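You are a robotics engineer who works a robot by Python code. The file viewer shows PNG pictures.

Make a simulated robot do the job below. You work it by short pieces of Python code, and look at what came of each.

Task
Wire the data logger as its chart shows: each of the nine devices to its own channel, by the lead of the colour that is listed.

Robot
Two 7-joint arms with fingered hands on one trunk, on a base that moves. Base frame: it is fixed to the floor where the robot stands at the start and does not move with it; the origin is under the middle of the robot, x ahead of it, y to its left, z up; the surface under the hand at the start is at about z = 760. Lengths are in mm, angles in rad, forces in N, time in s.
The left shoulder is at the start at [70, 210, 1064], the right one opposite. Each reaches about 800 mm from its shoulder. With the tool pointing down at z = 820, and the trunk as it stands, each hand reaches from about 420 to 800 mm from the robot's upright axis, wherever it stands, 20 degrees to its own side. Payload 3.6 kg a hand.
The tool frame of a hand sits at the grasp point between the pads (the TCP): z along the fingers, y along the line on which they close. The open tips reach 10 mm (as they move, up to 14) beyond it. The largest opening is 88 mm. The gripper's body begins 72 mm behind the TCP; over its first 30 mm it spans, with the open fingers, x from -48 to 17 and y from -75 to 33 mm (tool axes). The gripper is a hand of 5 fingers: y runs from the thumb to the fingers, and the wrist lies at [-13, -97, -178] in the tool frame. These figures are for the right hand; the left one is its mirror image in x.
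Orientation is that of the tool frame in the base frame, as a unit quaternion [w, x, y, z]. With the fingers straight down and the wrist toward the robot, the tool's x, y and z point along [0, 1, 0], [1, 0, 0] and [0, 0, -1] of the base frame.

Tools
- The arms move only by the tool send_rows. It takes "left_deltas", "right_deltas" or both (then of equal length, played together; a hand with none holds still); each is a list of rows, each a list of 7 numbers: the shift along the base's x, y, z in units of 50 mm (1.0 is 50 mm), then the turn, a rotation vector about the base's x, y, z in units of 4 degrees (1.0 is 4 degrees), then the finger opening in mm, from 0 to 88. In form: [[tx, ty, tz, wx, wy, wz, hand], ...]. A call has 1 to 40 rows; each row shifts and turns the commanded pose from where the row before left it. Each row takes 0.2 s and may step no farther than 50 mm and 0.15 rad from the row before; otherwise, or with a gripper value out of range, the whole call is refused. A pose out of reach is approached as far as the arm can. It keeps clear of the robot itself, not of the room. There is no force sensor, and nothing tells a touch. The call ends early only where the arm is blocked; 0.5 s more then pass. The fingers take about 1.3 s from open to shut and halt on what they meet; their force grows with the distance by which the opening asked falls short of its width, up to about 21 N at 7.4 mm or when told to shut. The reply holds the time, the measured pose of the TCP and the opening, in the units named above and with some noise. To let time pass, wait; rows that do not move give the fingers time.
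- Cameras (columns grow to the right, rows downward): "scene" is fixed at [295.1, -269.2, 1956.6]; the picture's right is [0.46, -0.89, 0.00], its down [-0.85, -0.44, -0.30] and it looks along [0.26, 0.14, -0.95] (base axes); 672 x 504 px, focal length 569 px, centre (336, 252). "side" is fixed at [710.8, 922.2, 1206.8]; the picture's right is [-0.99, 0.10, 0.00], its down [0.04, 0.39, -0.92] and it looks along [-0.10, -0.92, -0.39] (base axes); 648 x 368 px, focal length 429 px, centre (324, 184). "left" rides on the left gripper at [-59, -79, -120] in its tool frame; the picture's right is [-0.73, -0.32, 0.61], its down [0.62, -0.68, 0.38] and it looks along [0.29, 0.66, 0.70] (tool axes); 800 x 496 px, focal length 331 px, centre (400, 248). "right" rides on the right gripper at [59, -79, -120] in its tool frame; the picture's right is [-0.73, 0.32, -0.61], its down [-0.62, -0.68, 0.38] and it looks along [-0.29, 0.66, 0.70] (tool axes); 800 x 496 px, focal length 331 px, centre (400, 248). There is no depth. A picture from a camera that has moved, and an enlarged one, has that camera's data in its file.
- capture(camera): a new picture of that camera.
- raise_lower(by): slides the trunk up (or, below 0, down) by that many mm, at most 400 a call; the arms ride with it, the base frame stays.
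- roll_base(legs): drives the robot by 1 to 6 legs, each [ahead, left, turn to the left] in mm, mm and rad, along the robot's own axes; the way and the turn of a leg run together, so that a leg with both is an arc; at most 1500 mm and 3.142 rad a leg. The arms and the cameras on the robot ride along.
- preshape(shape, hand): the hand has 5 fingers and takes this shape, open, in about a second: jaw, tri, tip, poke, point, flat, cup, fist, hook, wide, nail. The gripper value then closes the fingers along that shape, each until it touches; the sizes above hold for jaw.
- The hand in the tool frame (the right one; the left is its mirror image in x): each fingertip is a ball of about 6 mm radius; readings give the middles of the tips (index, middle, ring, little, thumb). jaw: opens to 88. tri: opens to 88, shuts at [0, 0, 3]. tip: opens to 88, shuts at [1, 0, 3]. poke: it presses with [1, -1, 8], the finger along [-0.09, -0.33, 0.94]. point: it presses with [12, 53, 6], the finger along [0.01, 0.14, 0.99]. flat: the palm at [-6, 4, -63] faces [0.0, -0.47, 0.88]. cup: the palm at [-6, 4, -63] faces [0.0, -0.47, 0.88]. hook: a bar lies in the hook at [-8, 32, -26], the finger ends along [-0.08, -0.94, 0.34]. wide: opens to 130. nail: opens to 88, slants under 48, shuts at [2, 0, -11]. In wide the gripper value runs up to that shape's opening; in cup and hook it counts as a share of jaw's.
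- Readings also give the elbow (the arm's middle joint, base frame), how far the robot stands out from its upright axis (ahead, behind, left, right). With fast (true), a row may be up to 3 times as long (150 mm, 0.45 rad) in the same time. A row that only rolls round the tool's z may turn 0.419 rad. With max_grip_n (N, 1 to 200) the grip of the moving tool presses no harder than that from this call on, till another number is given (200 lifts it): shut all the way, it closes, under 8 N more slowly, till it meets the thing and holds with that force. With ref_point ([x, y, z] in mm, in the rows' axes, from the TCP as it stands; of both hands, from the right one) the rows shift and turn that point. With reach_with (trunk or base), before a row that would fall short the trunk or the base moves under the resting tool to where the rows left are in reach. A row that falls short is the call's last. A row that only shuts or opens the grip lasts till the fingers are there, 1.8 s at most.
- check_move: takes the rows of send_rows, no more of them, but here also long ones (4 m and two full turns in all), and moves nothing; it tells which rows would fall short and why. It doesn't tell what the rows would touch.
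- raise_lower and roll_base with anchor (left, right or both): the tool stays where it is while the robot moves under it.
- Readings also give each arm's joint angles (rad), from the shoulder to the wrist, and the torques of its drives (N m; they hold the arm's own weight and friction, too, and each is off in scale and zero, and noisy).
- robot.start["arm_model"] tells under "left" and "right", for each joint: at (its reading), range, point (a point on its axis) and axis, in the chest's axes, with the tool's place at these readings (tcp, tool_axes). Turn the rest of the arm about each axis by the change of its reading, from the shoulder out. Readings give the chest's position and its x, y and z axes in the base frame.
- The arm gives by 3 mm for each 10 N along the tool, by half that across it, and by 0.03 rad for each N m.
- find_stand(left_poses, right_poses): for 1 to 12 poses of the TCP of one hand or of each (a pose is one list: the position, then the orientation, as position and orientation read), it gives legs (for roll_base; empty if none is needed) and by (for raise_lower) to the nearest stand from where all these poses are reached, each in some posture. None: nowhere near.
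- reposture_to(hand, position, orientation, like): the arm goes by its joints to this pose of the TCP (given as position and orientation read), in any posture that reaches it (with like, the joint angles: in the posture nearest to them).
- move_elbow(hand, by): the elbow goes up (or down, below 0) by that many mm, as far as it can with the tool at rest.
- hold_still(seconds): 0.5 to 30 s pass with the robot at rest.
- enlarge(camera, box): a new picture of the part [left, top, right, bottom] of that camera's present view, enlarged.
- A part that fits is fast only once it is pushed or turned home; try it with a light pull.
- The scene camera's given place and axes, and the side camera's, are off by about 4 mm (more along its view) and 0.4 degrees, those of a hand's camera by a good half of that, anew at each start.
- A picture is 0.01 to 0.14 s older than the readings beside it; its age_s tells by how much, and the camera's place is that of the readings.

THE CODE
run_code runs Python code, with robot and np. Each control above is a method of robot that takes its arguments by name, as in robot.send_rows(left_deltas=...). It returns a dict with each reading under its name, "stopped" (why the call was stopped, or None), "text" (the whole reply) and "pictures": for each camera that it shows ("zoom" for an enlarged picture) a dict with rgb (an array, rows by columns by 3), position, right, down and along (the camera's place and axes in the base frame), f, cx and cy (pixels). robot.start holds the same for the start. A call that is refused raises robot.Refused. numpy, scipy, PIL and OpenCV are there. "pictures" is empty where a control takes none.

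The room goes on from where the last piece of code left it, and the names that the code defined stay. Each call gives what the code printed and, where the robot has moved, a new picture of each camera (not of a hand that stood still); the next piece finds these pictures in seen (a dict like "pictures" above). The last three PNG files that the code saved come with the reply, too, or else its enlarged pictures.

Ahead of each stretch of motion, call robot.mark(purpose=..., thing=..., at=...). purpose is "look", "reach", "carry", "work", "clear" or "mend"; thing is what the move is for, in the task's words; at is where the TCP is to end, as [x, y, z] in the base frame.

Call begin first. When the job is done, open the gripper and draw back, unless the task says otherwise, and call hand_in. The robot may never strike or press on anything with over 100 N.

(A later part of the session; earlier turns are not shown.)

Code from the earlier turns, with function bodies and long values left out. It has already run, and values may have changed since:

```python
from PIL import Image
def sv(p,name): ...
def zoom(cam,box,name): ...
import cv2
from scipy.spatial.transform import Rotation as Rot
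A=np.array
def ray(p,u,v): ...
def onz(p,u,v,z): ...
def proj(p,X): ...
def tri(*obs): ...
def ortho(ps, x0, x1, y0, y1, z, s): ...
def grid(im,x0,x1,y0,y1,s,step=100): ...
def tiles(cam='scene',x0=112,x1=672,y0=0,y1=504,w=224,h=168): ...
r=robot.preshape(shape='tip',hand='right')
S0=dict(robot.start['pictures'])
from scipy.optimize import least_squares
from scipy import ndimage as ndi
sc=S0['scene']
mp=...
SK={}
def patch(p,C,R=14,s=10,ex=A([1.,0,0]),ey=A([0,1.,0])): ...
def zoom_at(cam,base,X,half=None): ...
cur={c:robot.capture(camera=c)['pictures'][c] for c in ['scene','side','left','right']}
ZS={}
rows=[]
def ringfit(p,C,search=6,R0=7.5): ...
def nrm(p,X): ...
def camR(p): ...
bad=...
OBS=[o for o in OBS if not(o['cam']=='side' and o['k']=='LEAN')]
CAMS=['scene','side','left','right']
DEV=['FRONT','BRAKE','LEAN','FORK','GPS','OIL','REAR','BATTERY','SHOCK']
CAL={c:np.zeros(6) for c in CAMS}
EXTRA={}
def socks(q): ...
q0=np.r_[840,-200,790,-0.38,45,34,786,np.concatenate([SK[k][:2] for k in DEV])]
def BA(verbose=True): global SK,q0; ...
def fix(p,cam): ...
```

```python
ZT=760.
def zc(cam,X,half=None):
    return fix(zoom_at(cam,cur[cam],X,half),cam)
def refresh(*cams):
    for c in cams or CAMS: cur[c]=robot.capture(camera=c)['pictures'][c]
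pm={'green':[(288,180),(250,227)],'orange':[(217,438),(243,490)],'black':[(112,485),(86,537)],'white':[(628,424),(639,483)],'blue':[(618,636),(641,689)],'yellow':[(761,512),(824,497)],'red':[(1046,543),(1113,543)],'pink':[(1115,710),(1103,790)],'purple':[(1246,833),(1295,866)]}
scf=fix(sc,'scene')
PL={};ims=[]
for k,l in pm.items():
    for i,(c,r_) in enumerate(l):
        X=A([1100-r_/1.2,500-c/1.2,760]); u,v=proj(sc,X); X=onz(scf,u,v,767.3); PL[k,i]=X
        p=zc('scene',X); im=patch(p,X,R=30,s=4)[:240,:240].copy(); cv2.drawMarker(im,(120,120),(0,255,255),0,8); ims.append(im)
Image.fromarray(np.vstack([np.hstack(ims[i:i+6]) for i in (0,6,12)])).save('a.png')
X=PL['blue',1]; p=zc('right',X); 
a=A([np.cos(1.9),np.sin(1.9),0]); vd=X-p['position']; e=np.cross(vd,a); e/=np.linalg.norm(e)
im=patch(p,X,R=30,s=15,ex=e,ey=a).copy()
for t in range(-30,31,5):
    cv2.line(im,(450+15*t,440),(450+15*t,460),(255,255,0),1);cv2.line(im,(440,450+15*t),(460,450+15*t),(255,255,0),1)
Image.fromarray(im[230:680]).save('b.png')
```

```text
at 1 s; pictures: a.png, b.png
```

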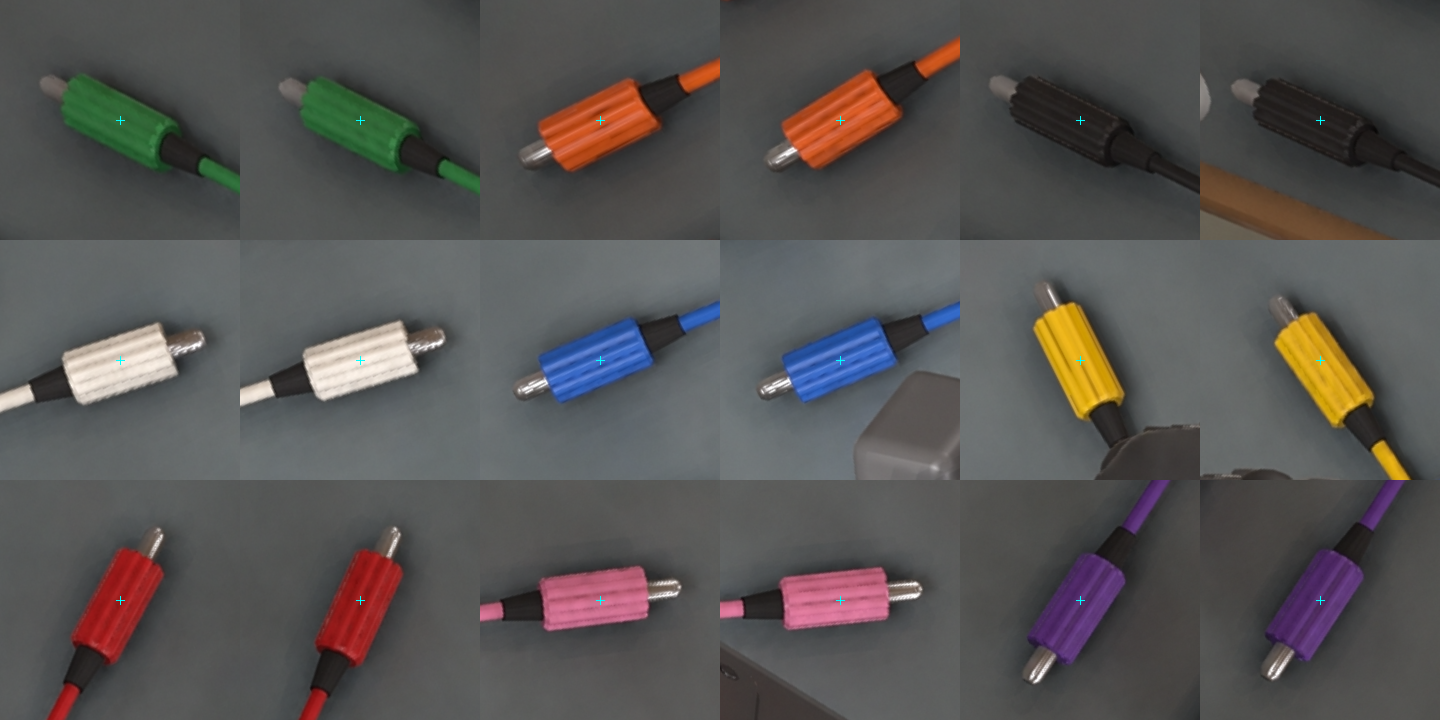

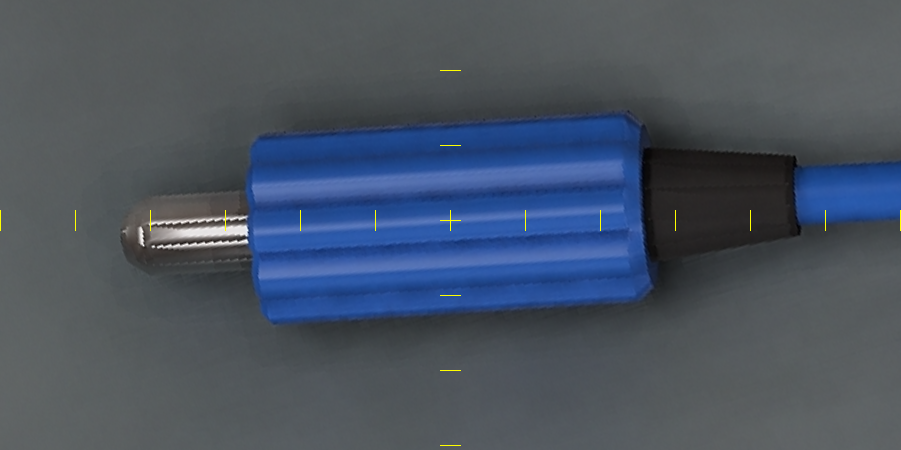

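```python
RB=6.45
def plug_pts(p,C,a):
    """silhouette samples: returns local-coded 3D points, 3D outward normals, weights, kind"""
    v=C-p['position']; v/=np.linalg.norm(v); e=np.cross(v,a); e/=np.linalg.norm(e); w=np.cross(a,e)  # w: away from camera
    if w@v<0: w=-w
    P=[];N=[];K=[]
    for sg in(-1,1):
        for t in np.arange(-11,12.1,1.0): P.append(C+a*t+sg*e*RB);N.append(sg*e);K.append(0)
        for t in np.arange(15,20.1,0.7): P.append(C+a*t+sg*e*2.7);N.append(sg*e);K.append(1)
        for t in np.arange(-22,-15.5,1.0): P.append(C+a*t+sg*e*(2.7+(t+23)*0.13));N.append(sg*e);K.append(2)
        for t in (20.7,21.2,21.7): P.append(C+a*t+sg*e*(2.7-(t-20.3)));N.append((sg*e+a)/1.414);K.append(1)
    sf=1 if v@a<0 else -1   # front face visible -> far rim is the outline
    for th in np.linspace(-1.2,1.2,13):
        if abs(th)>0.45 or sf<0:
            P.append(C+a*13+(RB-0.4)*(np.sin(th)*e+sf*np.cos(th)*w));N.append(a);K.append(3)
        if abs(th)>0.75 or sf>0:
            P.append(C-a*13+(RB-0.9)*(np.sin(th)*e-sf*np.cos(th)*w));N.append(-a);K.append(4)
    for s_ in(-.5,0,.5): P.append(C+a*22+e*s_+sf*w*0.9);N.append(a);K.append(1)
    return A(P),A(N),A(K)
def labim(p):
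    if 'lab' not in p:
        x=np.sqrt(p['rgb'].astype(np.float32)/255)*255
        p['lab']=cv2.GaussianBlur(x,(0,0),0.8)
    return p['lab']
def edge_prof(p,P,N,rng,st=0.05):
    uv=proj(p,P); v=P-p['position']; v/=np.linalg.norm(v,axis=1)[:,None]
    Np=N-(N*v).sum(1)[:,None]*v; Np/=np.linalg.norm(Np,axis=1)[:,None]+1e-9
    dn=proj(p,P+Np)-uv; ts=np.arange(-rng-1,rng+1+1e-6,st)
    G=(uv[:,None]+ts[None,:,None]*dn[:,None]).astype(np.float32)
    pr=cv2.remap(labim(p),G[...,0],G[...,1],cv2.INTER_LINEAR,borderMode=cv2.BORDER_REPLICATE)
    mmpp=1/np.median(np.linalg.norm(dn,axis=1))
    D=np.linalg.norm(ndi.gaussian_filter1d(pr,max(0.12,0.5*mmpp)/st,axis=1,order=1),axis=2)/st
    k=int(1/st); return ts[k:-k],D[:,k:-k],Np,mmpp
def perp2(a):
    e=np.cross(a,[0,0,1.]) if abs(a[2])<0.9 else np.cross(a,[1.,0,0]); e/=np.linalg.norm(e); return e,np.cross(a,e)
def plugfit(views,C,a,prior=None,rngs=(2,1.2,0.8,0.5,0.4),mask=None):
    C=A(C,float);a=A(a,float)/np.linalg.norm(a)
    for rng in rngs:
        Js=[];rs=[];ws=[];e1,e2=perp2(a)
        for vi,p in enumerate(views):
            P,N,K=plug_pts(p,C,a); ts,D,Np,mmpp=edge_prof(p,P,N,rng)
            Dw=np.sqrt(D)*np.exp(-0.5*(ts/(rng*0.9))**2); i=Dw.argmax(1); d=D[np.arange(len(i)),i]
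            ok=(i>0)&(i<len(ts)-1)&(d>8)
            if mask is not None: ok&=mask(vi,P,K)
            t=(P-C)@a
            J=np.c_[Np,t*(Np@e1),t*(Np@e2)]
            sig=np.hypot(0.2,0.5*mmpp)*np.where(K>=3,1.5,1)*np.sqrt(4)/np.sqrt(np.minimum(d/40,1)+1e-6)
            Js.append(J[ok]);rs.append(ts[i][ok]);ws.append(1/sig[ok])
        J=np.vstack(Js);r=np.concatenate(rs);w=np.concatenate(ws)
        def upd(x):
            a2=a+x[3]*e1+x[4]*e2; return C+x[:3],a2/np.linalg.norm(a2)
        def res(x):
            z=(J@x-r); z=np.sign(z)*np.sqrt(np.log1p((z/(0.35*rng+.05))**2))*(0.35*rng+.05)*w
            return np.r_[z,prior(*upd(x)) if prior else [],x[:3]/10,x[3:]/0.5]
        f=least_squares(res,np.zeros(5),x_scale=[1,1,1,.05,.05]); C,a=upd(f.x)
    return C,a,dict(n=len(r),med=round(float(np.median(np.abs(J@f.x-r))),2),sd=np.round(np.sqrt(np.diag(np.linalg.inv(f.jac.T@f.jac)))*[1,1,1,57,57],2))
def plugscore(p,C,a):
    P,N,K=plug_pts(p,C,a); ts,D,_,_=edge_prof(p,P,N,0.3,st=0.15); return np.minimum(D.max(1),50).mean()
def crop_overlay(p,C,a,R=32,size=320,extra=()):
    v=C-p['position'];v/=np.linalg.norm(v); up=A([0,0,1.]) if abs(v[2])<0.85 else A([1.,0,0])
    ey=np.cross(up,v);ey/=np.linalg.norm(ey);ex=np.cross(v,ey); s=size/(2*R)
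    g=(np.arange(size)-size/2)/s; X=C-g[:,None,None]*ex-g[None,:,None]*ey; uv=proj(p,X).astype(np.float32)
    im=cv2.remap(p['rgb'],uv[...,0],uv[...,1],cv2.INTER_LINEAR)
    def px(Q):
        d=Q-p['position']; Q=p['position']+d*((C-p['position'])@v)/(d@v); return (int(round(size/2-(Q-C)@ey*s)),int(round(size/2-(Q-C)@ex*s)))
    if a is not None:
        for Q in plug_pts(p,C,a)[0]: cv2.circle(im,px(Q),1 if size>400 else 0,(0,255,255),-1)
    for Q in extra: cv2.circle(im,px(A(Q)),1,(255,0,255),-1)
    return im
def flat_prior(zc_=None):
    return lambda C,a:[a[2]/0.03]+([] if zc_ is None else [(C[2]-zc_)/0.3])
def table_search(p,X,psi,dr=3,dpsi=20):
    best=(-1,)
    for ps in np.radians(psi+np.arange(-dpsi,dpsi+1,5)):
        a=A([np.cos(ps),np.sin(ps),0]);e=A([-a[1],a[0],0])
        for i in np.arange(-dr,dr+.1,1.0):
            for j in np.arange(-dr,dr+.1,0.75):
                C=X+a*i+e*j; s=plugscore(p,C,a)
                if s>best[0]: best=(s,C,a)
    return best[1],best[2]
psi0={'green':(62,62),'orange':(115,122),'black':(66,68),'white':(-75,-75),'blue':(112,110),'yellow':(25,33),'red':(-28,-25),'pink':(-83,-85),'purple':(148,150)}
PA={};ims=[]
for (k,i),X in PL.items():
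    p=zc('scene',X); C,a=table_search(p,X,psi0[k][i],dr=2,dpsi=5); C,a,inf=plugfit([p],C,a,flat_prior(767.3),rngs=(1.2,.8,.5))
    vs=[p]
    for cam in('side','left','right'):
        u,v=proj(cur[cam],C);h,w=cur[cam]['rgb'].shape[:2]
        if 20<u<w-20 and 20<v<h-20 and not(cam=='right' and k in('red','purple')): vs.append(zc(cam,C))
    C,a,inf=plugfit(vs,C,a,flat_prior(),rngs=(1.5,1.2,.8,.5))
    PA[k,i]=(C,a); print(k,i,np.round(C,1),round(np.degrees(np.arctan2(a[1],a[0])),1),round(np.degrees(a[2]),1),len(vs),inf)
    if i==0 and k in('green','black','blue','white'): ims.append(np.hstack([crop_overlay(q,C,a) for q in vs[:3]]))
Image.fromarray(np.vstack(ims)).save('a.png')
```

```text
green 0 [946.2 247.7 767.2] 62.8 0.8 3 {'n': 224, 'med': 0.04, 'sd': array([0.12, 0.15, 0.14, 0.4 , 0.53])}
green 1 [906.8 279.3 767. ] 63.3 0.9 3 {'n': 228, 'med': 0.04, 'sd': array([0.12, 0.14, 0.14, 0.37, 0.54])}
orange 0 [732.4 306.8 767.3] 114.7 -0.5 3 {'n': 279, 'med': 0.11, 'sd': array([0.07, 0.12, 0.09, 0.26, 0.4 ])}
orange 1 [690.7 284.6 767.9] 120.6 -2.2 3 {'n': 264, 'med': 0.07, 'sd': array([0.08, 0.12, 0.1 , 0.26, 0.41])}
black 0 [695.5 397.1 764. ] 63.8 1.3 3 {'n': 319, 'med': 0.1, 'sd': array([0.09, 0.12, 0.15, 0.24, 0.54])}
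black 1 [652.2 417.7 764.1] 65.8 1.7 3 {'n': 318, 'med': 0.12, 'sd': array([0.08, 0.12, 0.16, 0.21, 0.57])}
white 0 [744.3 -31.7 766.1] -72.6 1.9 4 {'n': 347, 'med': 0.11, 'sd': array([0.08, 0.1 , 0.15, 0.29, 0.49])}
white 1 [696.6 -40.7 765.3] -73.0 0.2 4 {'n': 382, 'med': 0.09, 'sd': array([0.06, 0.09, 0.11, 0.25, 0.45])}
blue 0 [570.6 -22.5 766. ] 111.5 -0.1 4 {'n': 370, 'med': 0.09, 'sd': array([0.05, 0.09, 0.12, 0.18, 0.41])}
blue 1 [526.5 -42.4 766.5] 112.5 -0.4 3 {'n': 278, 'med': 0.05, 'sd': array([0.06, 0.1 , 0.11, 0.2 , 0.45])}
yellow 0 [ 671.3 -141.2  766.8] 26.5 -0.1 3 {'n': 266, 'med': 0.13, 'sd': array([0.13, 0.07, 0.15, 0.26, 0.49])}
yellow 1 [ 682.2 -194.8  765.6] 35.7 2.1 3 {'n': 303, 'med': 0.08, 'sd': array([0.11, 0.08, 0.12, 0.28, 0.47])}
red 0 [ 644.3 -376.1  767.9] -28.3 1.0 2 {'n': 185, 'med': 0.05, 'sd': array([0.14, 0.09, 0.1 , 0.32, 0.52])}
red 1 [ 643.8 -432.   768. ] -24.5 1.0 2 {'n': 155, 'med': 0.05, 'sd': array([0.14, 0.09, 0.13, 0.31, 0.6 ])}
pink 0 [ 508.7 -432.2  765.9] -82.7 -0.5 2 {'n': 178, 'med': 0.05, 'sd': array([0.06, 0.16, 0.15, 0.27, 0.55])}
pink 1 [ 442.3 -422.1  767. ] -84.0 -0.2 2 {'n': 178, 'med': 0.06, 'sd': array([0.06, 0.15, 0.17, 0.27, 0.6 ])}
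purple 0 [ 404.  -540.9  768.3] 146.4 -0.5 2 {'n': 191, 'med': 0.05, 'sd': array([0.12, 0.1 , 0.12, 0.32, 0.6 ])}
purple 1 [ 377.7 -580.9  768.1] 146.6 -0.8 2 {'n': 190, 'med': 0.05, 'sd': array([0.12, 0.1 , 0.12, 0.31, 0.6 ])}
at 1 s; pictures: a.png
```

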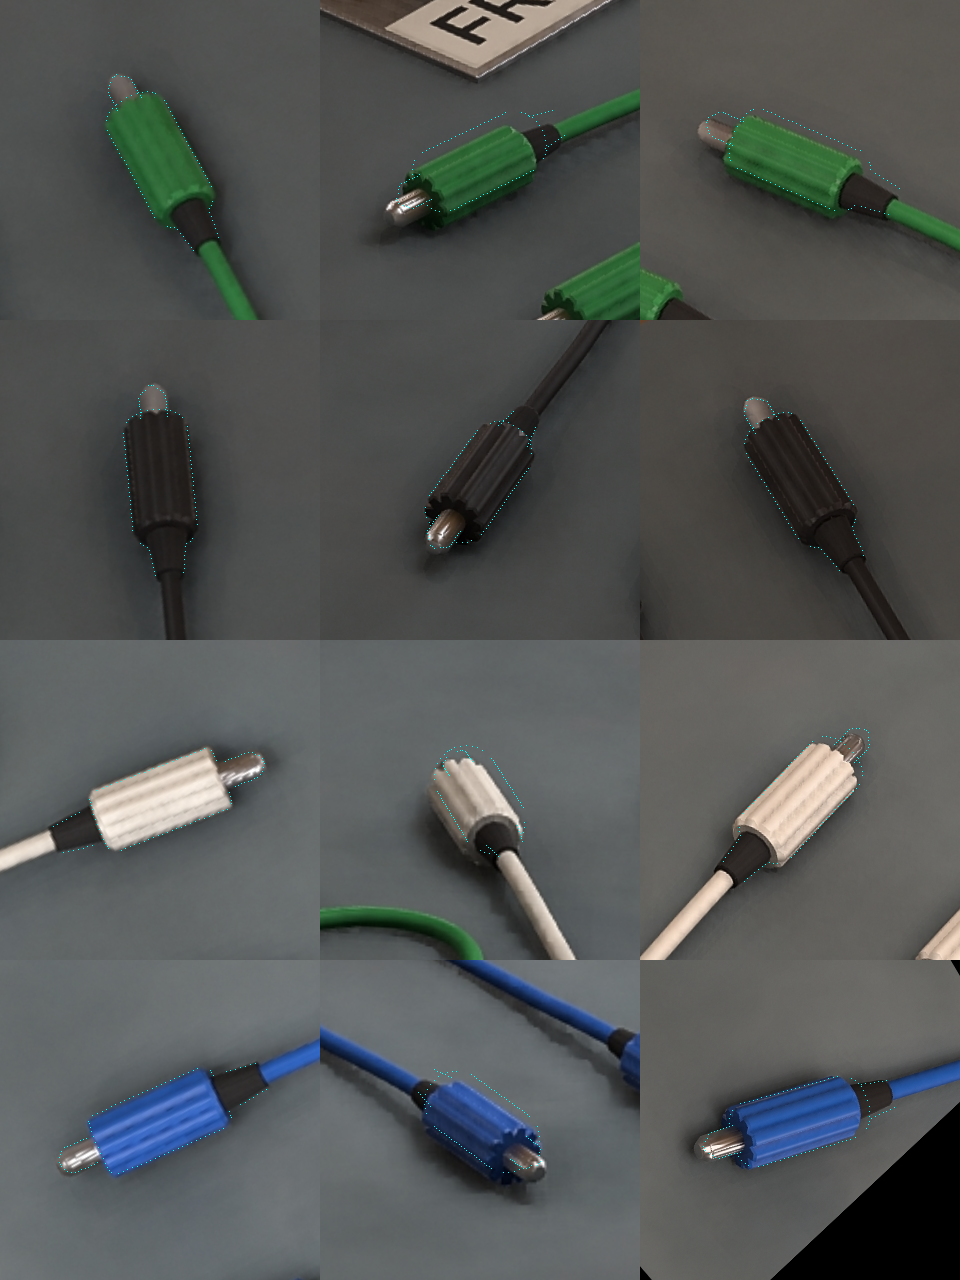

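```python
ims=[]
for (k,i),(C,a) in PA.items():
    p=zc('scene',C); C=onz(p,*proj(p,C),764.)
    vs=[p]
    for cam in('side','left','right'):
        u,v=proj(cur[cam],C);h,w=cur[cam]['rgb'].shape[:2]
        if 20<u<w-20 and 20<v<h-20 and not(cam=='right' and k in('red','purple')): vs.append(zc(cam,C))
    C,a,inf=plugfit(vs,C,a,flat_prior(),rngs=(1.5,1.2,.8,.5))
    PA[k,i]=(C,a); print(k,i,np.round(C,1),round(np.degrees(np.arctan2(a[1],a[0])),1),round(np.degrees(a[2]),1),len(vs),inf['n'],inf['med'])
    if i==0 and k in('green','blue'): ims.append(np.hstack([crop_overlay(q,C,a) for q in vs[:3]]))
Image.fromarray(np.vstack(ims)).save('a.png')
AM=robot.start['arm_model']
def rotm(ax,t):
    x,y,z=ax;c,s=np.cos(t),np.sin(t);K=A([[0,-z,y],[z,0,-x],[-y,x,0]]);return np.eye(3)+s*K+(1-c)*K@K
class Arm:
    def __init__(s,h):
        m=AM[h];s.at=A(m['at']);s.lim=A(m['range']);s.pt=A(m['point']);s.ax=A(m['axis']);s.ax/=np.linalg.norm(s.ax,axis=1)[:,None];s.tcp=A(m['tcp']);u,_,vt=np.linalg.svd(A(m['tool_axes']).T);s.R=u@vt
    def fk(s,q):
        R=np.eye(3);t=np.zeros(3);P=[];X=[]
        for i in range(7):
            P.append(R@s.pt[i]+t);X.append(R@s.ax[i]);Ri=rotm(s.ax[i],q[i]-s.at[i]);t=t+R@(s.pt[i]-Ri@s.pt[i]);R=R@Ri
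        p=R@s.tcp+t;P=A(P);X=A(X)
        return p,R@s.R,np.vstack([np.cross(X,p-P).T,X.T*200]),P
    def ik(s,p,R,q,it=60,mg=0.03):
        q=A(q,float);mid=s.lim.mean(1);half=(s.lim[:,1]-s.lim[:,0])/2
        for k in range(it):
            pp,RR,J,P=s.fk(q);e=np.r_[p-pp,200*Rot.from_matrix(R@RR.T).as_rotvec()]
            n=np.linalg.norm(e)
            if n<0.3 and k>8: break
            e*=min(1,80/max(n,1e-9)); z=(q-mid)/half; W=np.ones(7)
            for _ in range(2):
                Jw=J*W;Ji=(Jw.T@np.linalg.inv(Jw@Jw.T+25*np.eye(6)))*W[:,None]
                dq=Ji@e+(np.eye(7)-Ji@J)@(-0.25*z**5*W)*(k<it-10)
                W=np.where((q+dq<s.lim[:,0]+mg)|(q+dq>s.lim[:,1]-mg),0.02,W)
            q=np.clip(q+dq,s.lim[:,0]+mg,s.lim[:,1]-mg)
        return q,n,P
ARM={h:Arm(h) for h in('left','right')}
def q2R(q): return Rot.from_quat([q[1],q[2],q[3],q[0]]).as_matrix()
def R2q(R): x=Rot.from_matrix(R).as_quat(); return [float(x[3]),*map(float,x[:3])]
Zv=A([0,0,1.])
def dirv(d): return A([np.cos(np.radians(d)),np.sin(np.radians(d)),0])
def R_pick(h,psi,phi=50):
    p=dirv(psi);c,s=np.cos(np.radians(phi)),np.sin(np.radians(phi))
    z=p*c-Zv*abs(s); x=(p*abs(s)+Zv*c)*np.sign(phi)*(1 if h=='right' else -1); return np.stack([x,np.cross(z,x),z],1)
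def R_ins(h,hd,phi=50):
    p=dirv(hd);c,s=np.cos(np.radians(phi)),np.sin(np.radians(phi))
    z=-Zv*c+p*abs(s); x=(-Zv*abs(s)-p*c)*np.sign(phi)*(1 if h=='right' else -1); return np.stack([x,np.cross(z,x),z],1)
for h in ARM:
    print(h,ARM[h].fk(robot.start[h+'_joint angles'])[:2], ARM[h].fk(np.zeros(7)))
```

```text
green 0 [948.  249.2 763.7] 62.9 0.4 3 318 0.04
green 1 [908.5 280.8 763.6] 63.2 0.4 3 317 0.05
orange 0 [733.9 308.4 764. ] 115.8 0.1 3 322 0.05
orange 1 [692.3 286.4 763.9] 122.0 0.4 3 320 0.05
black 0 [695.6 397.3 763.7] 63.8 0.7 3 317 0.09
black 1 [652.4 417.9 763.9] 65.6 1.0 3 317 0.11
white 0 [745.4 -31.2 763.8] -72.3 0.1 4 417 0.05
white 1 [697.3 -40.3 763.8] -73.3 0.2 4 422 0.05
blue 0 [570.9 -21.7 763.7] 112.5 0.2 4 426 0.04
blue 1 [527.  -41.6 763.6] 112.7 0.0 3 319 0.05
yellow 0 [ 672.6 -141.2  764. ] 26.7 0.4 3 315 0.05
yellow 1 [ 682.9 -194.8  764.2] 35.8 0.6 3 320 0.04
red 0 [ 645.7 -376.5  763.7] -28.3 0.4 2 212 0.04
red 1 [ 645.1 -432.6  763.7] -24.4 0.3 2 210 0.04
pink 0 [ 509.1 -432.5  763.6] -82.8 0.3 2 204 0.05
pink 1 [ 442.7 -422.6  764. ] -83.8 -0.5 2 202 0.05
purple 0 [ 404.4 -542.   763.5] 146.3 0.1 2 215 0.05
purple 1 [ 378.  -582.1  763.4] 146.5 -0.1 2 213 0.05
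left (array([501.61625478, 256.87526428,  32.427449  ]), array([[-8.69670034e-04,  9.99991752e-01,  3.96727319e-03],
       [ 9.99998346e-01,  8.75999102e-04, -1.59386076e-03],
       [-1.59732294e-03,  3.96588049e-03, -9.99990860e-01]])) (array([  39.88844874,  197.70465941, -802.13942268]), array([[ 1.09475914e-04,  8.00203395e-01, -5.99728701e-01],
       [ 9.99999991e-01, -4.50791139e-05,  1.22394432e-04],
       [ 7.09052014e-05, -5.99728709e-01, -8.00203393e-01]]), array([[ 7.98444959e+02,  5.60467975e-02,  1.25421652e+01,
         4.91741793e+02,  1.24991846e+01,  2.00454009e+02,
         1.25261125e+01],
       [ 2.75115511e-03,  7.98366655e+02, -2.96006628e+01,
        -6.59786504e-02, -2.95550541e+01, -1.33024020e-02,
        -2.96804464e+01],
       [-2.75115511e+01, -1.24961282e+01,  3.06152837e-02,
        -5.74031530e+01,  3.26856784e-02, -2.91352741e+01,
         3.20515695e-02],
       [ 0.00000000e+00,  1.99999344e+02, -5.09829471e-01,
        -2.64706418e-02, -5.15411442e-01, -1.29802412e-02,
        -5.15837911e-01],
       [-1.99999999e+02, -6.02309795e-03, -9.16630290e-03,
        -1.99999998e+02,  3.21065954e-03, -2.00000000e+02,
        -1.72339390e-03],
       [-1.99999999e-02,  5.12213231e-01,  1.99999350e+02,
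         3.11845446e-03,  1.99999336e+02,  2.00921427e-03,
         1.99999335e+02]]), array([[  67.4       ,  142.3       ,   -3.7       ],
       [  67.40204404,  210.19999997,   -3.69968503],
       [  67.68848721,  210.21448998,  -95.74058757],
       [  97.29325892,  210.2219044 , -310.39782   ],
       [  68.41667062,  210.21028256, -403.65119803],
       [  69.02453551,  210.22583399, -601.68553914],
       [  69.19389346,  210.22956035, -656.7064561 ]]))
right (array([ 516.30412438, -195.19056649,  -35.61771162]), array([[-1.73227382e-03,  9.99985987e-01,  5.00244237e-03],
       [ 9.99998454e-01,  1.73376200e-03, -2.93167642e-04],
       [-3.01836579e-04,  5.00192679e-03, -9.99987445e-01]])) (array([  39.71551119, -197.76637117, -801.96710885]), array([[-6.23430534e-06,  8.00107654e-01, -5.99856435e-01],
       [ 9.99999999e-01,  2.53718621e-05,  2.34488036e-05],
       [ 3.39810420e-05, -5.99856434e-01, -8.00107653e-01]]), array([[ 7.98261568e+02,  2.40003462e-02,  1.25599503e+01,
         4.91638601e+02,  1.25818788e+01,  2.00379010e+02,
         1.26222820e+01],
       [ 2.76844887e-03, -7.98185219e+02,  2.97054703e+01,
         1.41544178e-02,  2.95984359e+01, -7.47451134e-03,
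         2.96227182e+01],
       [-2.76844887e+01, -1.26333176e+01,  3.33760099e-02,
        -5.76003133e+01,  3.08083746e-02, -2.91043174e+01,
         3.07686038e-02],
       [ 0.00000000e+00, -1.99999367e+02,  5.04060252e-01,
         5.43400711e-03,  4.80491352e-01, -7.24863897e-03,
         4.91980305e-01],
       [-1.99999999e+02,  1.95226847e-03,  1.15873965e-02,
        -2.00000000e+02,  3.92497691e-03, -2.00000000e+02,
        -1.89759778e-03],
       [-1.99999999e-02, -5.03298192e-01, -1.99999364e+02,
        -2.76588619e-03, -1.99999423e+02,  1.45776196e-03,
        -1.99999395e+02]]), array([[  67.4       , -142.4       ,   -3.7       ],
       [  67.40616039, -210.39999903,   -3.70967917],
       [  67.64097242, -210.3672826 ,  -95.66354692],
       [  97.3161654 , -210.31181698, -310.32868113],
       [  68.35686687, -210.35610507, -403.55709454],
       [  68.81937003, -210.41864537, -601.58800672],
       [  68.98075112, -210.38731219, -656.60893887]]))
at 1 s; pictures: a.png
```

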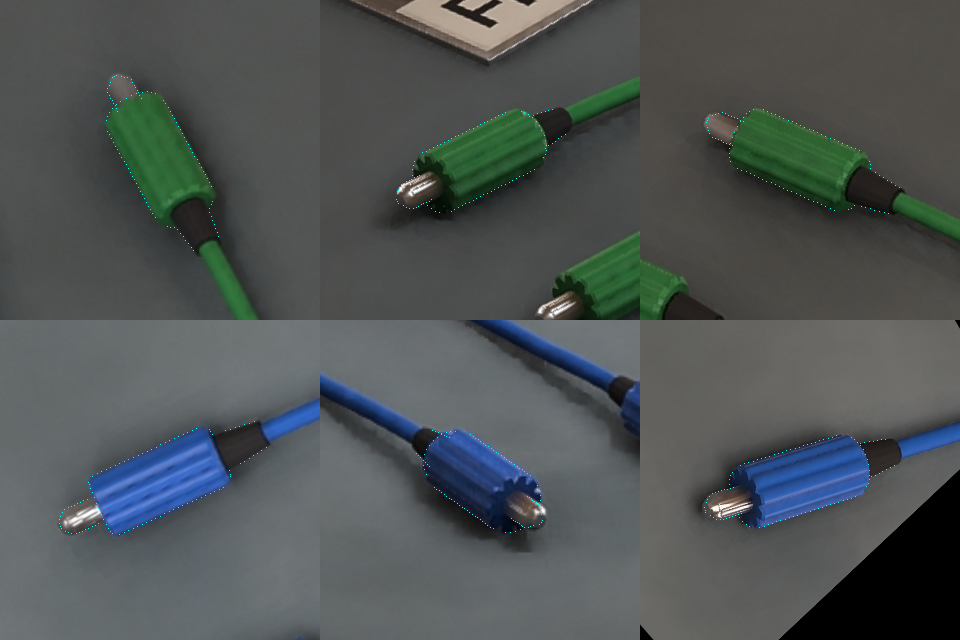

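```python
def jm(h,q):
    l=ARM[h].lim; return np.minimum(q-l[:,0],l[:,1]-q)
rng=np.random.default_rng(0)
def follow(h,q,p1,R1,n=12):
    p0,R0,_,_=ARM[h].fk(q); rv=Rot.from_matrix(R1@R0.T).as_rotvec(); worst=0
    for t in np.linspace(0,1,n+1)[1:]:
        q,e,P=ARM[h].ik(p0+(p1-p0)*t,Rot.from_rotvec(rv*t).as_matrix()@R0,q,it=18); worst=max(worst,e)
    q,e,P=ARM[h].ik(p1,R1,q,it=40)
    return q,e,P,worst
for h in('right','left'):
    sg=1 if h=='right' else -1
    qs=A(robot.start[h+'_joint angles'])
    print(h)
    for pos in([450,-100*sg,-305],[650,-100*sg,-305]):
        for psi in range(-30,211,30):
            q,e,P,w=follow(h,qs,A(pos,float),R_pick(h,psi*sg))
            print(' pick',pos,psi*sg,round(e),round(w),np.round(q,2),np.round(P[3]))
    for pos in([650,-100*sg,-260],):
        for hd in range(-90,91,30):
            q,e,P,w=follow(h,qs,A(pos,float),R_ins(h,hd*sg))
            print(' ins',pos,hd*sg,round(e),round(w),np.round(q,2),np.round(P[3]))
```

```text
right
 pick [450, -100, -305] -30 16 16 [ 1.92 -0.27 -2.54  1.68 -1.31  1.38  0.81] [ 349. -113.   73.]
 pick [450, -100, -305] 0 4 4 [ 1.93 -0.17 -2.54  1.99 -1.82  1.38  0.81] [ 356. -141.   81.]
 pick [450, -100, -305] 30 20 20 [ 1.9   0.12 -2.54  2.23 -2.45  1.38  0.55] [ 365. -232.   73.]
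 pick [450, -100, -305] 60 28 72 [ 1.86  0.5  -2.52  2.29 -2.83  1.18  0.01] [ 340. -342.   52.]
 pick [450, -100, -305] 90 0 0 [ 0.55  1.01 -1.01  2.16 -2.54  0.69 -1.71] [ 177. -456. -153.]
 pick [450, -100, -305] 120 0 0 [ 0.84  0.99 -1.22  1.87 -1.48  0.62 -2.89] [ 217. -452. -123.]
 pick [450, -100, -305] 150 289 440 [ 2.9   2.38 -2.54  2.32 -1.57  1.3  -2.97] [  40. -430. -218.]
 pick [450, -100, -305] 180 90 375 [ 1.8  -0.37  2.54  1.34 -1.9  -1.38 -1.97] [ 357. -115.   41.]
 pick [450, -100, -305] 210 219 219 [ 1.13  0.59 -1.31  1.68 -1.37  1.38 -2.97] [ 316. -356. -112.]
 pick [650, -100, -305] -30 39 39 [ 1.56 -0.24 -2.54  0.69 -1.49  1.38  0.11] [ 361. -120.  -31.]
 pick [650, -100, -305] 0 0 0 [ 1.61  0.   -2.32  1.16 -2.04  1.38  0.06] [ 375. -190.  -10.]
 pick [650, -100, -305] 30 0 0 [ 1.57  0.33 -2.15  1.49 -2.55  1.16 -0.19] [ 365. -288.  -19.]
 pick [650, -100, -305] 60 0 0 [ 1.16  0.63 -1.53  1.53 -2.73  0.8  -1.02] [ 311. -368. -107.]
 pick [650, -100, -305] 90 0 0 [ 1.22  0.64 -1.55  1.27 -1.68  0.39 -2.32] [ 314. -371.  -94.]
 pick [650, -100, -305] 120 269 280 [ 0.58  0.59 -0.44  1.09 -1.79  1.12 -2.97] [ 222. -348. -232.]
 pick [650, -100, -305] 150 46 702 [ 1.35  0.16 -1.93  0.22  2.81 -1.32 -0.95] [ 365. -232.  -82.]
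 pick [650, -100, -305] 180 220 220 [ 1.1   0.4  -0.99  1.07 -1.56  1.34 -2.97] [ 335. -309. -121.]
 pick [650, -100, -305] 210 305 305 [ 1.18  0.39 -1.14  1.11 -1.47  1.38 -2.97] [ 344. -303. -103.]
 ins [650, -100, -260] -90 0 0 [ 1.65 -0.11 -2.32  0.96 -2.06  1.38 -2.15] [ 370. -155.    1.]
 ins [650, -100, -260] -60 0 0 [ 1.73  0.18 -2.26  1.45 -2.48  1.13 -2.18] [ 372. -243.   27.]
 ins [650, -100, -260] -30 0 0 [ 1.62  0.51 -2.07  1.63 -2.82  0.74 -2.54] [ 348. -338.   -4.]
 ins [650, -100, -260] 0 0 0 [ 1.67  0.62 -2.16  1.52 -2.76  0.06 -2.89] [ 332. -368.    7.]
 ins [650, -100, -260] 30 0 0 [ 1.7   0.47 -2.37  1.12 -2.83 -0.72 -2.97] [ 350. -332.   12.]
 ins [650, -100, -260] 60 34 34 [ 1.55  0.21 -2.49  0.48 -2.83 -1.38 -2.97] [ 371. -257.  -32.]
 ins [650, -100, -260] 90 127 242 [ 1.64  0.16 -2.54  0.57 -2.83 -1.38 -2.97] [ 374. -243.   -7.]
left
 pick [450, 100, -305] 30 199 199 [-1.12  2.54  0.88  1.92  1.51 -1.38  2.97] [314. 366.  95.]
 pick [450, 100, -305] 0 153 153 [-1.12  2.54  0.9   2.15  1.09 -1.38  2.97] [314. 366.  96.]
 pick [450, 100, -305] -30 110 110 [-1.12  2.54  0.79  2.3   0.68 -1.3   2.97] [314. 368.  93.]
 pick [450, 100, -305] -60 61 61 [-1.12  2.53  0.58  2.32  0.24 -1.01  2.97] [312. 373.  88.]
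 pick [450, 100, -305] -90 33 33 [-1.12  2.43  0.46  2.19 -0.23 -0.53  2.97] [296. 400.  78.]
 pick [450, 100, -305] -120 131 68 [-1.12  2.39  0.6   1.94  2.83 -0.14 -0.64] [295. 401.  80.]
 pick [450, 100, -305] -150 84 84 [-1.12  2.47  0.66  1.76  2.83 -0.54 -0.78] [304. 387.  85.]
 pick [450, 100, -305] -180 114 114 [-1.12  2.54  0.69  1.59  2.83 -0.92 -1.13] [314. 370.  91.]
 pick [450, 100, -305] -210 146 146 [-1.12  2.54  0.7   1.53  2.78 -1.16 -1.43] [314. 369.  91.]
 pick [650, 100, -305] 30 248 248 [-1.12  2.54  0.91  1.52  1.37 -1.34  2.97] [314. 366.  96.]
 pick [650, 100, -305] 0 204 204 [-1.12  2.54  0.87  1.68  1.04 -1.19  2.97] [314. 367.  95.]
 pick [650, 100, -305] -30 161 161 [-1.12  2.54  0.75  1.76  0.7  -0.92  2.97] [314. 369.  92.]
 pick [650, 100, -305] -60 130 130 [-1.12  2.54  0.62  1.71  0.33 -0.53  2.97] [313. 371.  89.]
 pick [650, 100, -305] -90 146 146 [-1.12  2.54  0.59  1.56 -0.22 -0.12  2.97] [313. 372.  88.]
 pick [650, 100, -305] -120 166 166 [-1.12  2.54  0.67  1.37  2.83 -0.3  -0.26] [314. 370.  90.]
 pick [650, 100, -305] -150 208 208 [-1.12  2.54  0.79  1.26  2.83 -0.68 -0.75] [314. 368.  93.]
 pick [650, 100, -305] -180 243 243 [-1.12  2.54  0.79  1.15  2.83 -0.98 -1.15] [314. 368.  93.]
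 pick [650, 100, -305] -210 270 270 [-1.12  2.54  0.75  1.12  2.8  -1.17 -1.54] [314. 369.  92.]
 ins [650, 100, -260] 90 207 207 [-1.12  2.54  0.9   1.73  0.83 -1.28  1.24] [314. 366.  96.]
 ins [650, 100, -260] 60 156 156 [-1.12  2.54  0.82  1.8   0.53 -0.98  1.06] [314. 367.  94.]
 ins [650, 100, -260] 30 108 108 [-1.12  2.54  0.71  1.78  0.18 -0.58  1.01] [314. 369.  91.]
 ins [650, 100, -260] 0 85 85 [-1.12  2.54  0.61  1.65 -1.09 -0.21  1.94] [313. 371.  89.]
 ins [650, 100, -260] -30 104 104 [-1.12  2.54  0.57  1.43  0.62  0.55 -0.06] [313. 372.  88.]
 ins [650, 100, -260] -60 171 171 [-1.12  2.54  0.87  1.29  2.83 -0.88 -2.82] [314. 367.  95.]
 ins [650, 100, -260] -90 207 207 [-1.12  2.54  0.88  1.17  2.83 -1.21 -2.97] [314. 367.  95.]
at 1 s; pictures: none, as the robot has not moved
```

```python
def natural(h):
    return [A([0.6,0.6,-0.5,1.5,q5,q6,q7]) if h=='right' else A([0.6,0.6,0.5,1.5,-q5,q6,-q7]) for q5,q6,q7 in[(0,0,0),(0,-.7,0),(1.5,-.7,-1.5),(-1.5,-.7,1.5),(1.5,.7,-1.5),(-1.5,.7,1.5),(1.5,-.7,0),(-1.5,-.7,0),(1.5,.7,0),(-1.5,.7,0)]]
def sols(h,p,R):
    out=[]
    for s in natural(h):
        q,e,P=ARM[h].ik(A(p,float),R,s,it=70)
        if e<1 and not any(np.abs(q-o[0]).max()<0.4 for o in out): out.append((q,jm(h,q).min(),P))
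    return sorted(out,key=lambda o:-o[1])
for h in('right',):
    sg=1 if h=='right' else -1
    for pos in([450,-100*sg,-305],[650,-100*sg,-305]):
        for psi in range(-30,211,30):
            print(' pick',pos,psi*sg,[(np.round(q,1).tolist(),np.round(P[3]).tolist()) for q,m,P in sols(h,pos,R_pick(h,psi*sg))[:2]])
    for pos in([650,-100*sg,-260],):
        for hd in range(-90,91,30):
            print(' ins',pos,hd*sg,[(np.round(q,1).tolist(),np.round(P[3]).tolist()) for q,m,P in sols(h,pos,R_ins(h,hd*sg))[:2]])
print(ARM['left'].fk(A([0.6,0.6,0.5,1.5,.3,.4,.5]))[0],ARM['right'].fk(A([0.6,0.6,-0.5,1.5,-.3,.4,-.5]))[0],ARM['right'].fk(A([0.6,0.6,-0.5,1.5,-.3,-.4,-.5]))[0])
```

```text
pick [450, -100, -305] -30 []
 pick [450, -100, -305] 0 []
 pick [450, -100, -305] 30 [([-0.2, -0.2, -0.4, 2.2, 2.4, 1.3, -1.7], [33.0, -129.0, -299.0]), ([-0.2, -0.3, -0.4, 2.2, -0.8, -1.2, 1.4], [30.0, -119.0, -296.0])]
 pick [450, -100, -305] 60 [([-0.2, -0.1, -0.1, 2.3, -0.0, -1.2, 0.8], [43.0, -174.0, -309.0]), ([-0.0, 0.4, -0.4, 2.3, -0.0, -1.2, 1.4], [88.0, -320.0, -291.0])]
 pick [450, -100, -305] 90 [([0.4, 0.9, -0.8, 2.2, -2.5, 0.8, -1.9], [160.0, -444.0, -182.0]), ([0.1, 0.6, -0.3, 2.2, 0.7, -1.1, 0.8], [113.0, -365.0, -266.0])]
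 pick [450, -100, -305] 120 [([1.4, 1.0, -1.9, 1.9, 2.1, -0.3, 0.1], [254.0, -452.0, -47.0]), ([0.6, 0.9, -0.9, 1.9, 1.6, -0.8, 0.3], [202.0, -441.0, -158.0])]
 pick [450, -100, -305] 150 [([1.5, 0.7, -2.1, 1.5, -0.4, 0.8, 2.3], [311.0, -398.0, -24.0]), ([1.1, 0.8, -1.4, 1.5, 2.2, -1.0, -0.5], [277.0, -411.0, -108.0])]
 pick [450, -100, -305] 180 [([1.4, 0.5, -1.9, 1.1, -0.6, 1.4, 2.1], [345.0, -334.0, -57.0]), ([1.4, 0.5, -1.9, 1.1, 2.5, -1.4, -1.0], [343.0, -335.0, -62.0])]
 pick [450, -100, -305] 210 []
 pick [650, -100, -305] -30 []
 pick [650, -100, -305] 0 [([1.6, -0.0, -2.3, 1.2, -2.0, 1.4, 0.1], [375.0, -187.0, -7.0])]
 pick [650, -100, -305] 30 [([1.4, 0.4, -1.9, 1.5, -2.7, 1.2, -0.3], [357.0, -305.0, -53.0]), ([0.4, -0.2, -0.2, 1.5, -0.6, -1.2, 1.5], [220.0, -135.0, -261.0])]
 pick [650, -100, -305] 60 [([0.6, 0.3, -0.5, 1.5, 0.2, -1.0, 1.3], [248.0, -285.0, -242.0]), ([0.4, -0.1, -0.0, 1.5, 0.0, -1.1, 0.8], [226.0, -177.0, -266.0])]
 pick [650, -100, -305] 90 [([0.9, 0.5, -0.9, 1.3, -2.0, 0.7, -2.5], [289.0, -350.0, -165.0]), ([0.7, 0.4, -0.6, 1.3, 1.0, -0.9, 0.5], [276.0, -313.0, -206.0])]
 pick [650, -100, -305] 120 [([1.1, 0.3, -1.1, 0.6, 2.0, -1.0, -0.4], [344.0, -289.0, -114.0]), ([1.1, 0.3, -0.8, 0.6, -1.4, 1.1, 2.8], [340.0, -279.0, -129.0])]
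 pick [650, -100, -305] 150 []
 pick [650, -100, -305] 180 []
 pick [650, -100, -305] 210 []
 ins [650, -100, -260] -90 [([1.7, -0.1, -2.3, 1.0, 1.1, -1.4, 1.0], [370.0, -153.0, 3.0])]
 ins [650, -100, -260] -60 [([0.7, 0.1, -0.7, 1.5, -0.3, -1.3, -0.2], [284.0, -212.0, -223.0]), ([1.3, 0.3, -1.6, 1.5, 0.3, -1.3, 0.5], [357.0, -285.0, -79.0])]
 ins [650, -100, -260] -30 [([1.3, 0.6, -1.6, 1.6, 0.3, -0.8, 0.2], [327.0, -357.0, -81.0]), ([1.0, 0.5, -1.1, 1.6, 0.3, -0.9, -0.2], [302.0, -343.0, -153.0])]
 ins [650, -100, -260] 0 [([1.1, 0.7, -1.3, 1.5, 1.2, -0.5, -1.1], [300.0, -385.0, -105.0]), ([0.8, 0.6, -0.9, 1.5, -2.1, 0.7, 1.9], [280.0, -358.0, -170.0])]
 ins [650, -100, -260] 30 [([1.5, 0.6, -1.8, 1.1, -0.4, 0.7, 0.6], [334.0, -360.0, -41.0]), ([1.2, 0.6, -1.3, 1.1, 2.2, -0.9, -2.3], [319.0, -359.0, -102.0])]
 ins [650, -100, -260] 60 []
 ins [650, -100, -260] 90 []
[507.57273488 581.43180573 157.83024993] [ 670.74277155 -179.99304911  -89.30411861] [ 713.66295369 -310.3437625  -167.5760274 ]
at 1 s; pictures: none, as the robot has not moved
```

```python
TH=np.degrees(q0[3]); Uv=dirv(TH); Vv=dirv(TH+90)
def uv(X): return np.round([A(X)@Uv,A(X)@Vv,X[2]],1)
def W(u,v,z): return Uv*u+Vv*v+Zv*z
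scf=fix(S0['scene'],'scene');sdf=fix(S0['side'],'side')
for n,(a_,b_) in dict(bl=((392,100),(161,190)),br=((522,231),(233,143)),tr=((608,146),(211,48))).items():
    X,e=tri((scf,*a_),(sdf,*b_));print(n,uv(X),e)
print({k:uv(v).tolist() for k,v in SK.items()})
print({k:uv(v[0]).tolist() for k,v in PA.items()})
for z in(250,300,350): print(z,[np.round(onz(scf,*px,z)) for px in[(190,385),(250,410),(288,450),(140,440)]],np.round(onz(sdf,441,318,z)))
ARM['left'].natural=ARM['right'].natural=None
def natural(h):
    return [A([0.8,0.5,-0.8,1.5,q5,q6,q7]) for q5,q6,q7 in[(0.5,-.8,0),(1.5,-.7,0),(-.5,-.7,1.),(-1.5,-.7,1.5),(-1.5,.7,1.5),(1.5,.7,-1.5)]]
def to_chest(st,p,R):
    Rb=rotm(Zv,np.radians(st[2])); return Rb.T@(A(p,float)-A([st[0],st[1],st[3]])),Rb.T@R
def best_stand(poses,st0,umax=190,wmove=1.0,fixz=False,starts=None,show=True):
    """poses: (hand,pos,R); st=(x,y,heading,chest z)"""
    best=None
    for s0 in (starts or [st0]):
        qs=[ARM[h].ik(*to_chest(s0,p,R),natural(h)[0],it=40)[0] for h,p,R in poses]
        def res(x):
            st=x[:4]*[100,100,30,100];r=[]
            for i,(h,p,R) in enumerate(poses):
                q=x[4+7*i:11+7*i];pp,RR,J,P=ARM[h].fk(q);pc,Rc=to_chest(st,p,R);l=ARM[h].lim
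                z=(q-l.mean(1))/((l[:,1]-l[:,0])/2)
                r+=[(pp-pc)/2,Rot.from_matrix(Rc@RR.T).as_rotvec()*100,2.5*z**5,[max(0,0.9-q[3])*4,max(0,880-(P[3][2]+st[3]))/20,max(0,0.15-q[1])*5,max(0,q[5]+0.25)*2]]
            r.append([max(0,st[:2]@Uv[:2]-umax)/3,wmove*(st[0]-st0[0])/300,wmove*(st[1]-st0[1])/300,wmove*(st[2]-st0[2])/40,(st[3]-st0[3])/(1 if fixz else 150),max(0,abs(st[2]-TH)-40)/3])
            return np.concatenate(r)
        f=least_squares(res,np.r_[A(s0)/[100,100,30,100],np.concatenate(qs)],max_nfev=40)
        if best is None or f.cost<best.cost: best=f
    st=best.x[:4]*[100,100,30,100];Q=best.x[4:].reshape(-1,7)
    if show:
        print('stand',np.round(st),'uv',uv([st[0],st[1],0])[:2],'rel',round(st[2]-TH),'cost',round(best.cost,2))
        for q,(h,p,R) in zip(Q,poses): print('  ',h,np.round(q,2),'margin',round(jm(h,q).min(),2),'elbow z',round(ARM[h].fk(q)[3][3][2]+st[3]))
    return st,Q
def yawof(a): return float(np.degrees(np.arctan2(a[1],a[0])))
def pk(h,key,phi=50): C,a=PA[key]; return (h,C,R_pick(h,yawof(a),phi))
def ins(h,k,hd,phi=50,dz=20): return (h,SK[k]+Zv*dz,R_ins(h,TH+hd,phi))
st0=A([*W(150,150,0)[:2],TH,1068])
for hd in(-30,0):
    best_stand([pk('right',('yellow',0)),ins('right','2',-30),pk('right',('yellow',1)),ins('right','SHOCK',hd-15)],st0)
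```

```text
bl [951.8 324.9 795.2] [0.91, 0.91]
br [965.2 -92.5 781.9] [9.38, 9.38]
tr [1026.4  -96.8 1082.5] [2.32, 2.32]
{'1': [887.9, 181.6, 791.9], '2': [887.9, 147.6, 791.9], '3': [887.9, 113.5, 791.9], '4': [887.9, 79.5, 791.9], '5': [887.9, 45.5, 791.9], '6': [843.9, 181.6, 791.9], '7': [843.9, 147.6, 791.9], '8': [843.9, 113.5, 791.9], '9': [843.9, 79.5, 791.9], '10': [843.9, 45.5, 791.9], 'FRONT': [860.9, 503.7, 785.6], 'BRAKE': [860.9, 398.7, 785.6], 'LEAN': [860.9, 293.6, 785.6], 'FORK': [985.9, 383.7, 785.6], 'GPS': [860.9, -46.5, 785.6], 'OIL': [860.9, -146.6, 785.6], 'REAR': [860.9, -246.6, 785.6], 'BATTERY': [860.9, -346.7, 785.6], 'SHOCK': [985.8, -156.6, 785.6]}
{('green', 0): [787.0, 584.3, 763.7], ('green', 1): [738.6, 598.9, 763.6], ('orange', 0): [566.2, 559.6, 764.0], ('orange', 1): [535.8, 523.6, 763.9], ('black', 0): [497.6, 627.8, 763.7], ('black', 1): [449.8, 630.8, 763.9], ('white', 0): [703.4, 248.7, 763.8], ('white', 1): [662.2, 222.3, 763.8], ('blue', 0): [537.9, 192.5, 763.7], ('blue', 1): [504.6, 157.7, 763.6], ('yellow', 0): [676.8, 119.5, 764.0], ('yellow', 1): [706.3, 73.6, 764.2], ('red', 0): [739.4, -109.0, 763.7], ('red', 1): [759.8, -161.2, 763.7], ('pink', 0): [633.6, -211.8, 763.6], ('pink', 1): [568.2, -227.3, 764.0], ('purple', 0): [577.2, -352.4, 763.5], ('purple', 1): [567.6, -399.5, 763.4]}
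250 [array([210., 158., 250.]), array([230., -32., 250.]), array([ 185., -182.,  250.]), array([ 15., 203., 250.])] [ 211. -165.  250.]
300 [array([213., 146., 300.]), array([232., -39., 300.]), array([ 188., -185.,  300.]), array([ 23., 189., 300.])] [ 237. -108.  300.]
350 [array([215., 133., 350.]), array([234., -46., 350.]), array([ 192., -187.,  350.]), array([ 31., 175., 350.])] [264. -51. 350.]
stand [ 2.350e+02  7.500e+01 -1.000e+00  1.181e+03] uv [190.  157.1] rel 21 cost 0.71
   right [-0.31  0.15 -0.2   2.05 -0.51 -0.99  1.71] margin 0.42 elbow z 879
   right [ 0.64  0.6  -0.89  1.44 -0.02 -0.82 -0.  ] margin 0.6 elbow z 975
   right [-0.31  0.32 -0.05  2.02 -0.15 -0.85  1.5 ] margin 0.49 elbow z 890
   right [ 0.69  0.85 -0.74  0.85  0.51 -0.32 -0.43] margin 0.81 elbow z 1023
stand [ 212.   17.    6. 1183.] uv [190.1  94.8] rel 28 cost 1.18
   right [-0.28  0.11 -0.25  2.02 -0.64 -1.08  1.85] margin 0.33 elbow z 878
   right [ 0.61  0.59 -0.85  1.43 -0.09 -0.9   0.06] margin 0.51 elbow z 971
   right [-0.32  0.22 -0.06  2.03 -0.31 -0.9   1.59] margin 0.48 elbow z 886
   right [ 0.42  0.77  0.    0.82  1.51 -0.64 -2.1 ] margin 0.78 elbow z 992
at 1 s; pictures: none, as the robot has not moved
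```

```python
ST={}
LOG=[]
def upd(r):
    ST.update({k:v for k,v in r.items() if k not in('pictures','text')})
    if r.get('stopped'): print('STOPPED:',r['stopped'])
    return r
upd(r if 'right_position' in r else robot.start)
def pose(h): return A(ST[h+'_position'],float),q2R(ST[h+'_orientation'])
def stand(): x,y,t=ST['robot x, y, heading']; return A([x,y,np.degrees(t),ST['chest position'][2]])
def brief(h):
    p,R=pose(h);print(h,np.round(p,1),'w',ST[h+'_gripper_width'],'q',np.round(ST[h+'_joint angles'],2),'elb',np.round(ST[h+'_elbow']),'tips',ST[h+'_fingertips'][0],ST[h+'_fingertips'][4],'t',ST['time'])
def leg_to(st):
    s=stand();dth=np.radians(st[2]-s[2]);d=rotm(Zv,np.radians(s[2])).T@A([st[0]-s[0],st[1]-s[1],0])
    # legs are arcs: undo the arc so that the chord is d
    if abs(dth)>1e-3: d=rotm(Zv,-dth/2)@d*(dth/2)/np.sin(dth/2)
    return [float(d[0]),float(d[1]),float(dth)]
r=upd(robot.capture(camera='scene')); print(ST['right_shape'],stand())
st,Q=best_stand([pk('right',('yellow',0)),ins('right','2',-25),pk('right',('yellow',1)),ins('right','SHOCK',-40)],A([*W(150,150,0)[:2],TH,1068]),umax=200)
C,a=PA['yellow',0]; Rp=R_pick('right',yawof(a)); P1=C+Zv*190-a*40
robot.mark(purpose='reach',thing='yellow lead, first plug',at=C.tolist())
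upd(robot.raise_lower(by=float(st[3]-stand()[3])))
upd(robot.roll_base(legs=[leg_to(st)])); print(stand())
ql=ARM['right'].ik(*to_chest(stand(),P1,Rp),Q[0])[0]; print(ql)
r=upd(robot.reposture_to(hand='right',position=P1.tolist(),orientation=R2q(Rp),like=ql.tolist())); print(r['text'])
```

```text
tip [ 1.60000000e+00 -3.00000000e-01 -1.14591559e-01  1.06770000e+03]
stand [ 245.   73.   -3. 1181.] uv [200.  159.2] rel 18 cost 0.67
   right [-0.31  0.14 -0.24  2.05 -0.52 -0.99  1.71] margin 0.42 elbow z 879
   right [ 0.67  0.61 -0.96  1.45  0.04 -0.74 -0.06] margin 0.67 elbow z 980
   right [-0.3   0.32 -0.1   2.02 -0.16 -0.85  1.5 ] margin 0.49 elbow z 890
   right [ 0.72  0.85 -0.82  0.85  0.77 -0.26 -0.69] margin 0.82 elbow z 1027
[ 245.6          68.7          -3.38045099 1181.3       ]
[-1.68305751e-01 -3.71430000e-01 -1.06896221e-04  2.48327000e+00
 -5.18727940e-01 -1.38372000e+00  8.08303396e-01]
Traceback (most recent call last):
  File "code18", line 25, in <module>
    r=upd(robot.reposture_to(hand='right',position=P1.tolist(),orientation=R2q(Rp),like=ql.tolist())); print(r['text'])
          ~~~~~~~~~~~~~~~~~~^^^^^^^^^^^^^^^^^^^^^^^^^^^^^^^^^^^^^^^^^^^^^^^^^^^^^^^^^^^^^^^^^^^^^^^^
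Refused: it found no way there; nothing moved
at 6 s; pictures: scene, right, left, side
```

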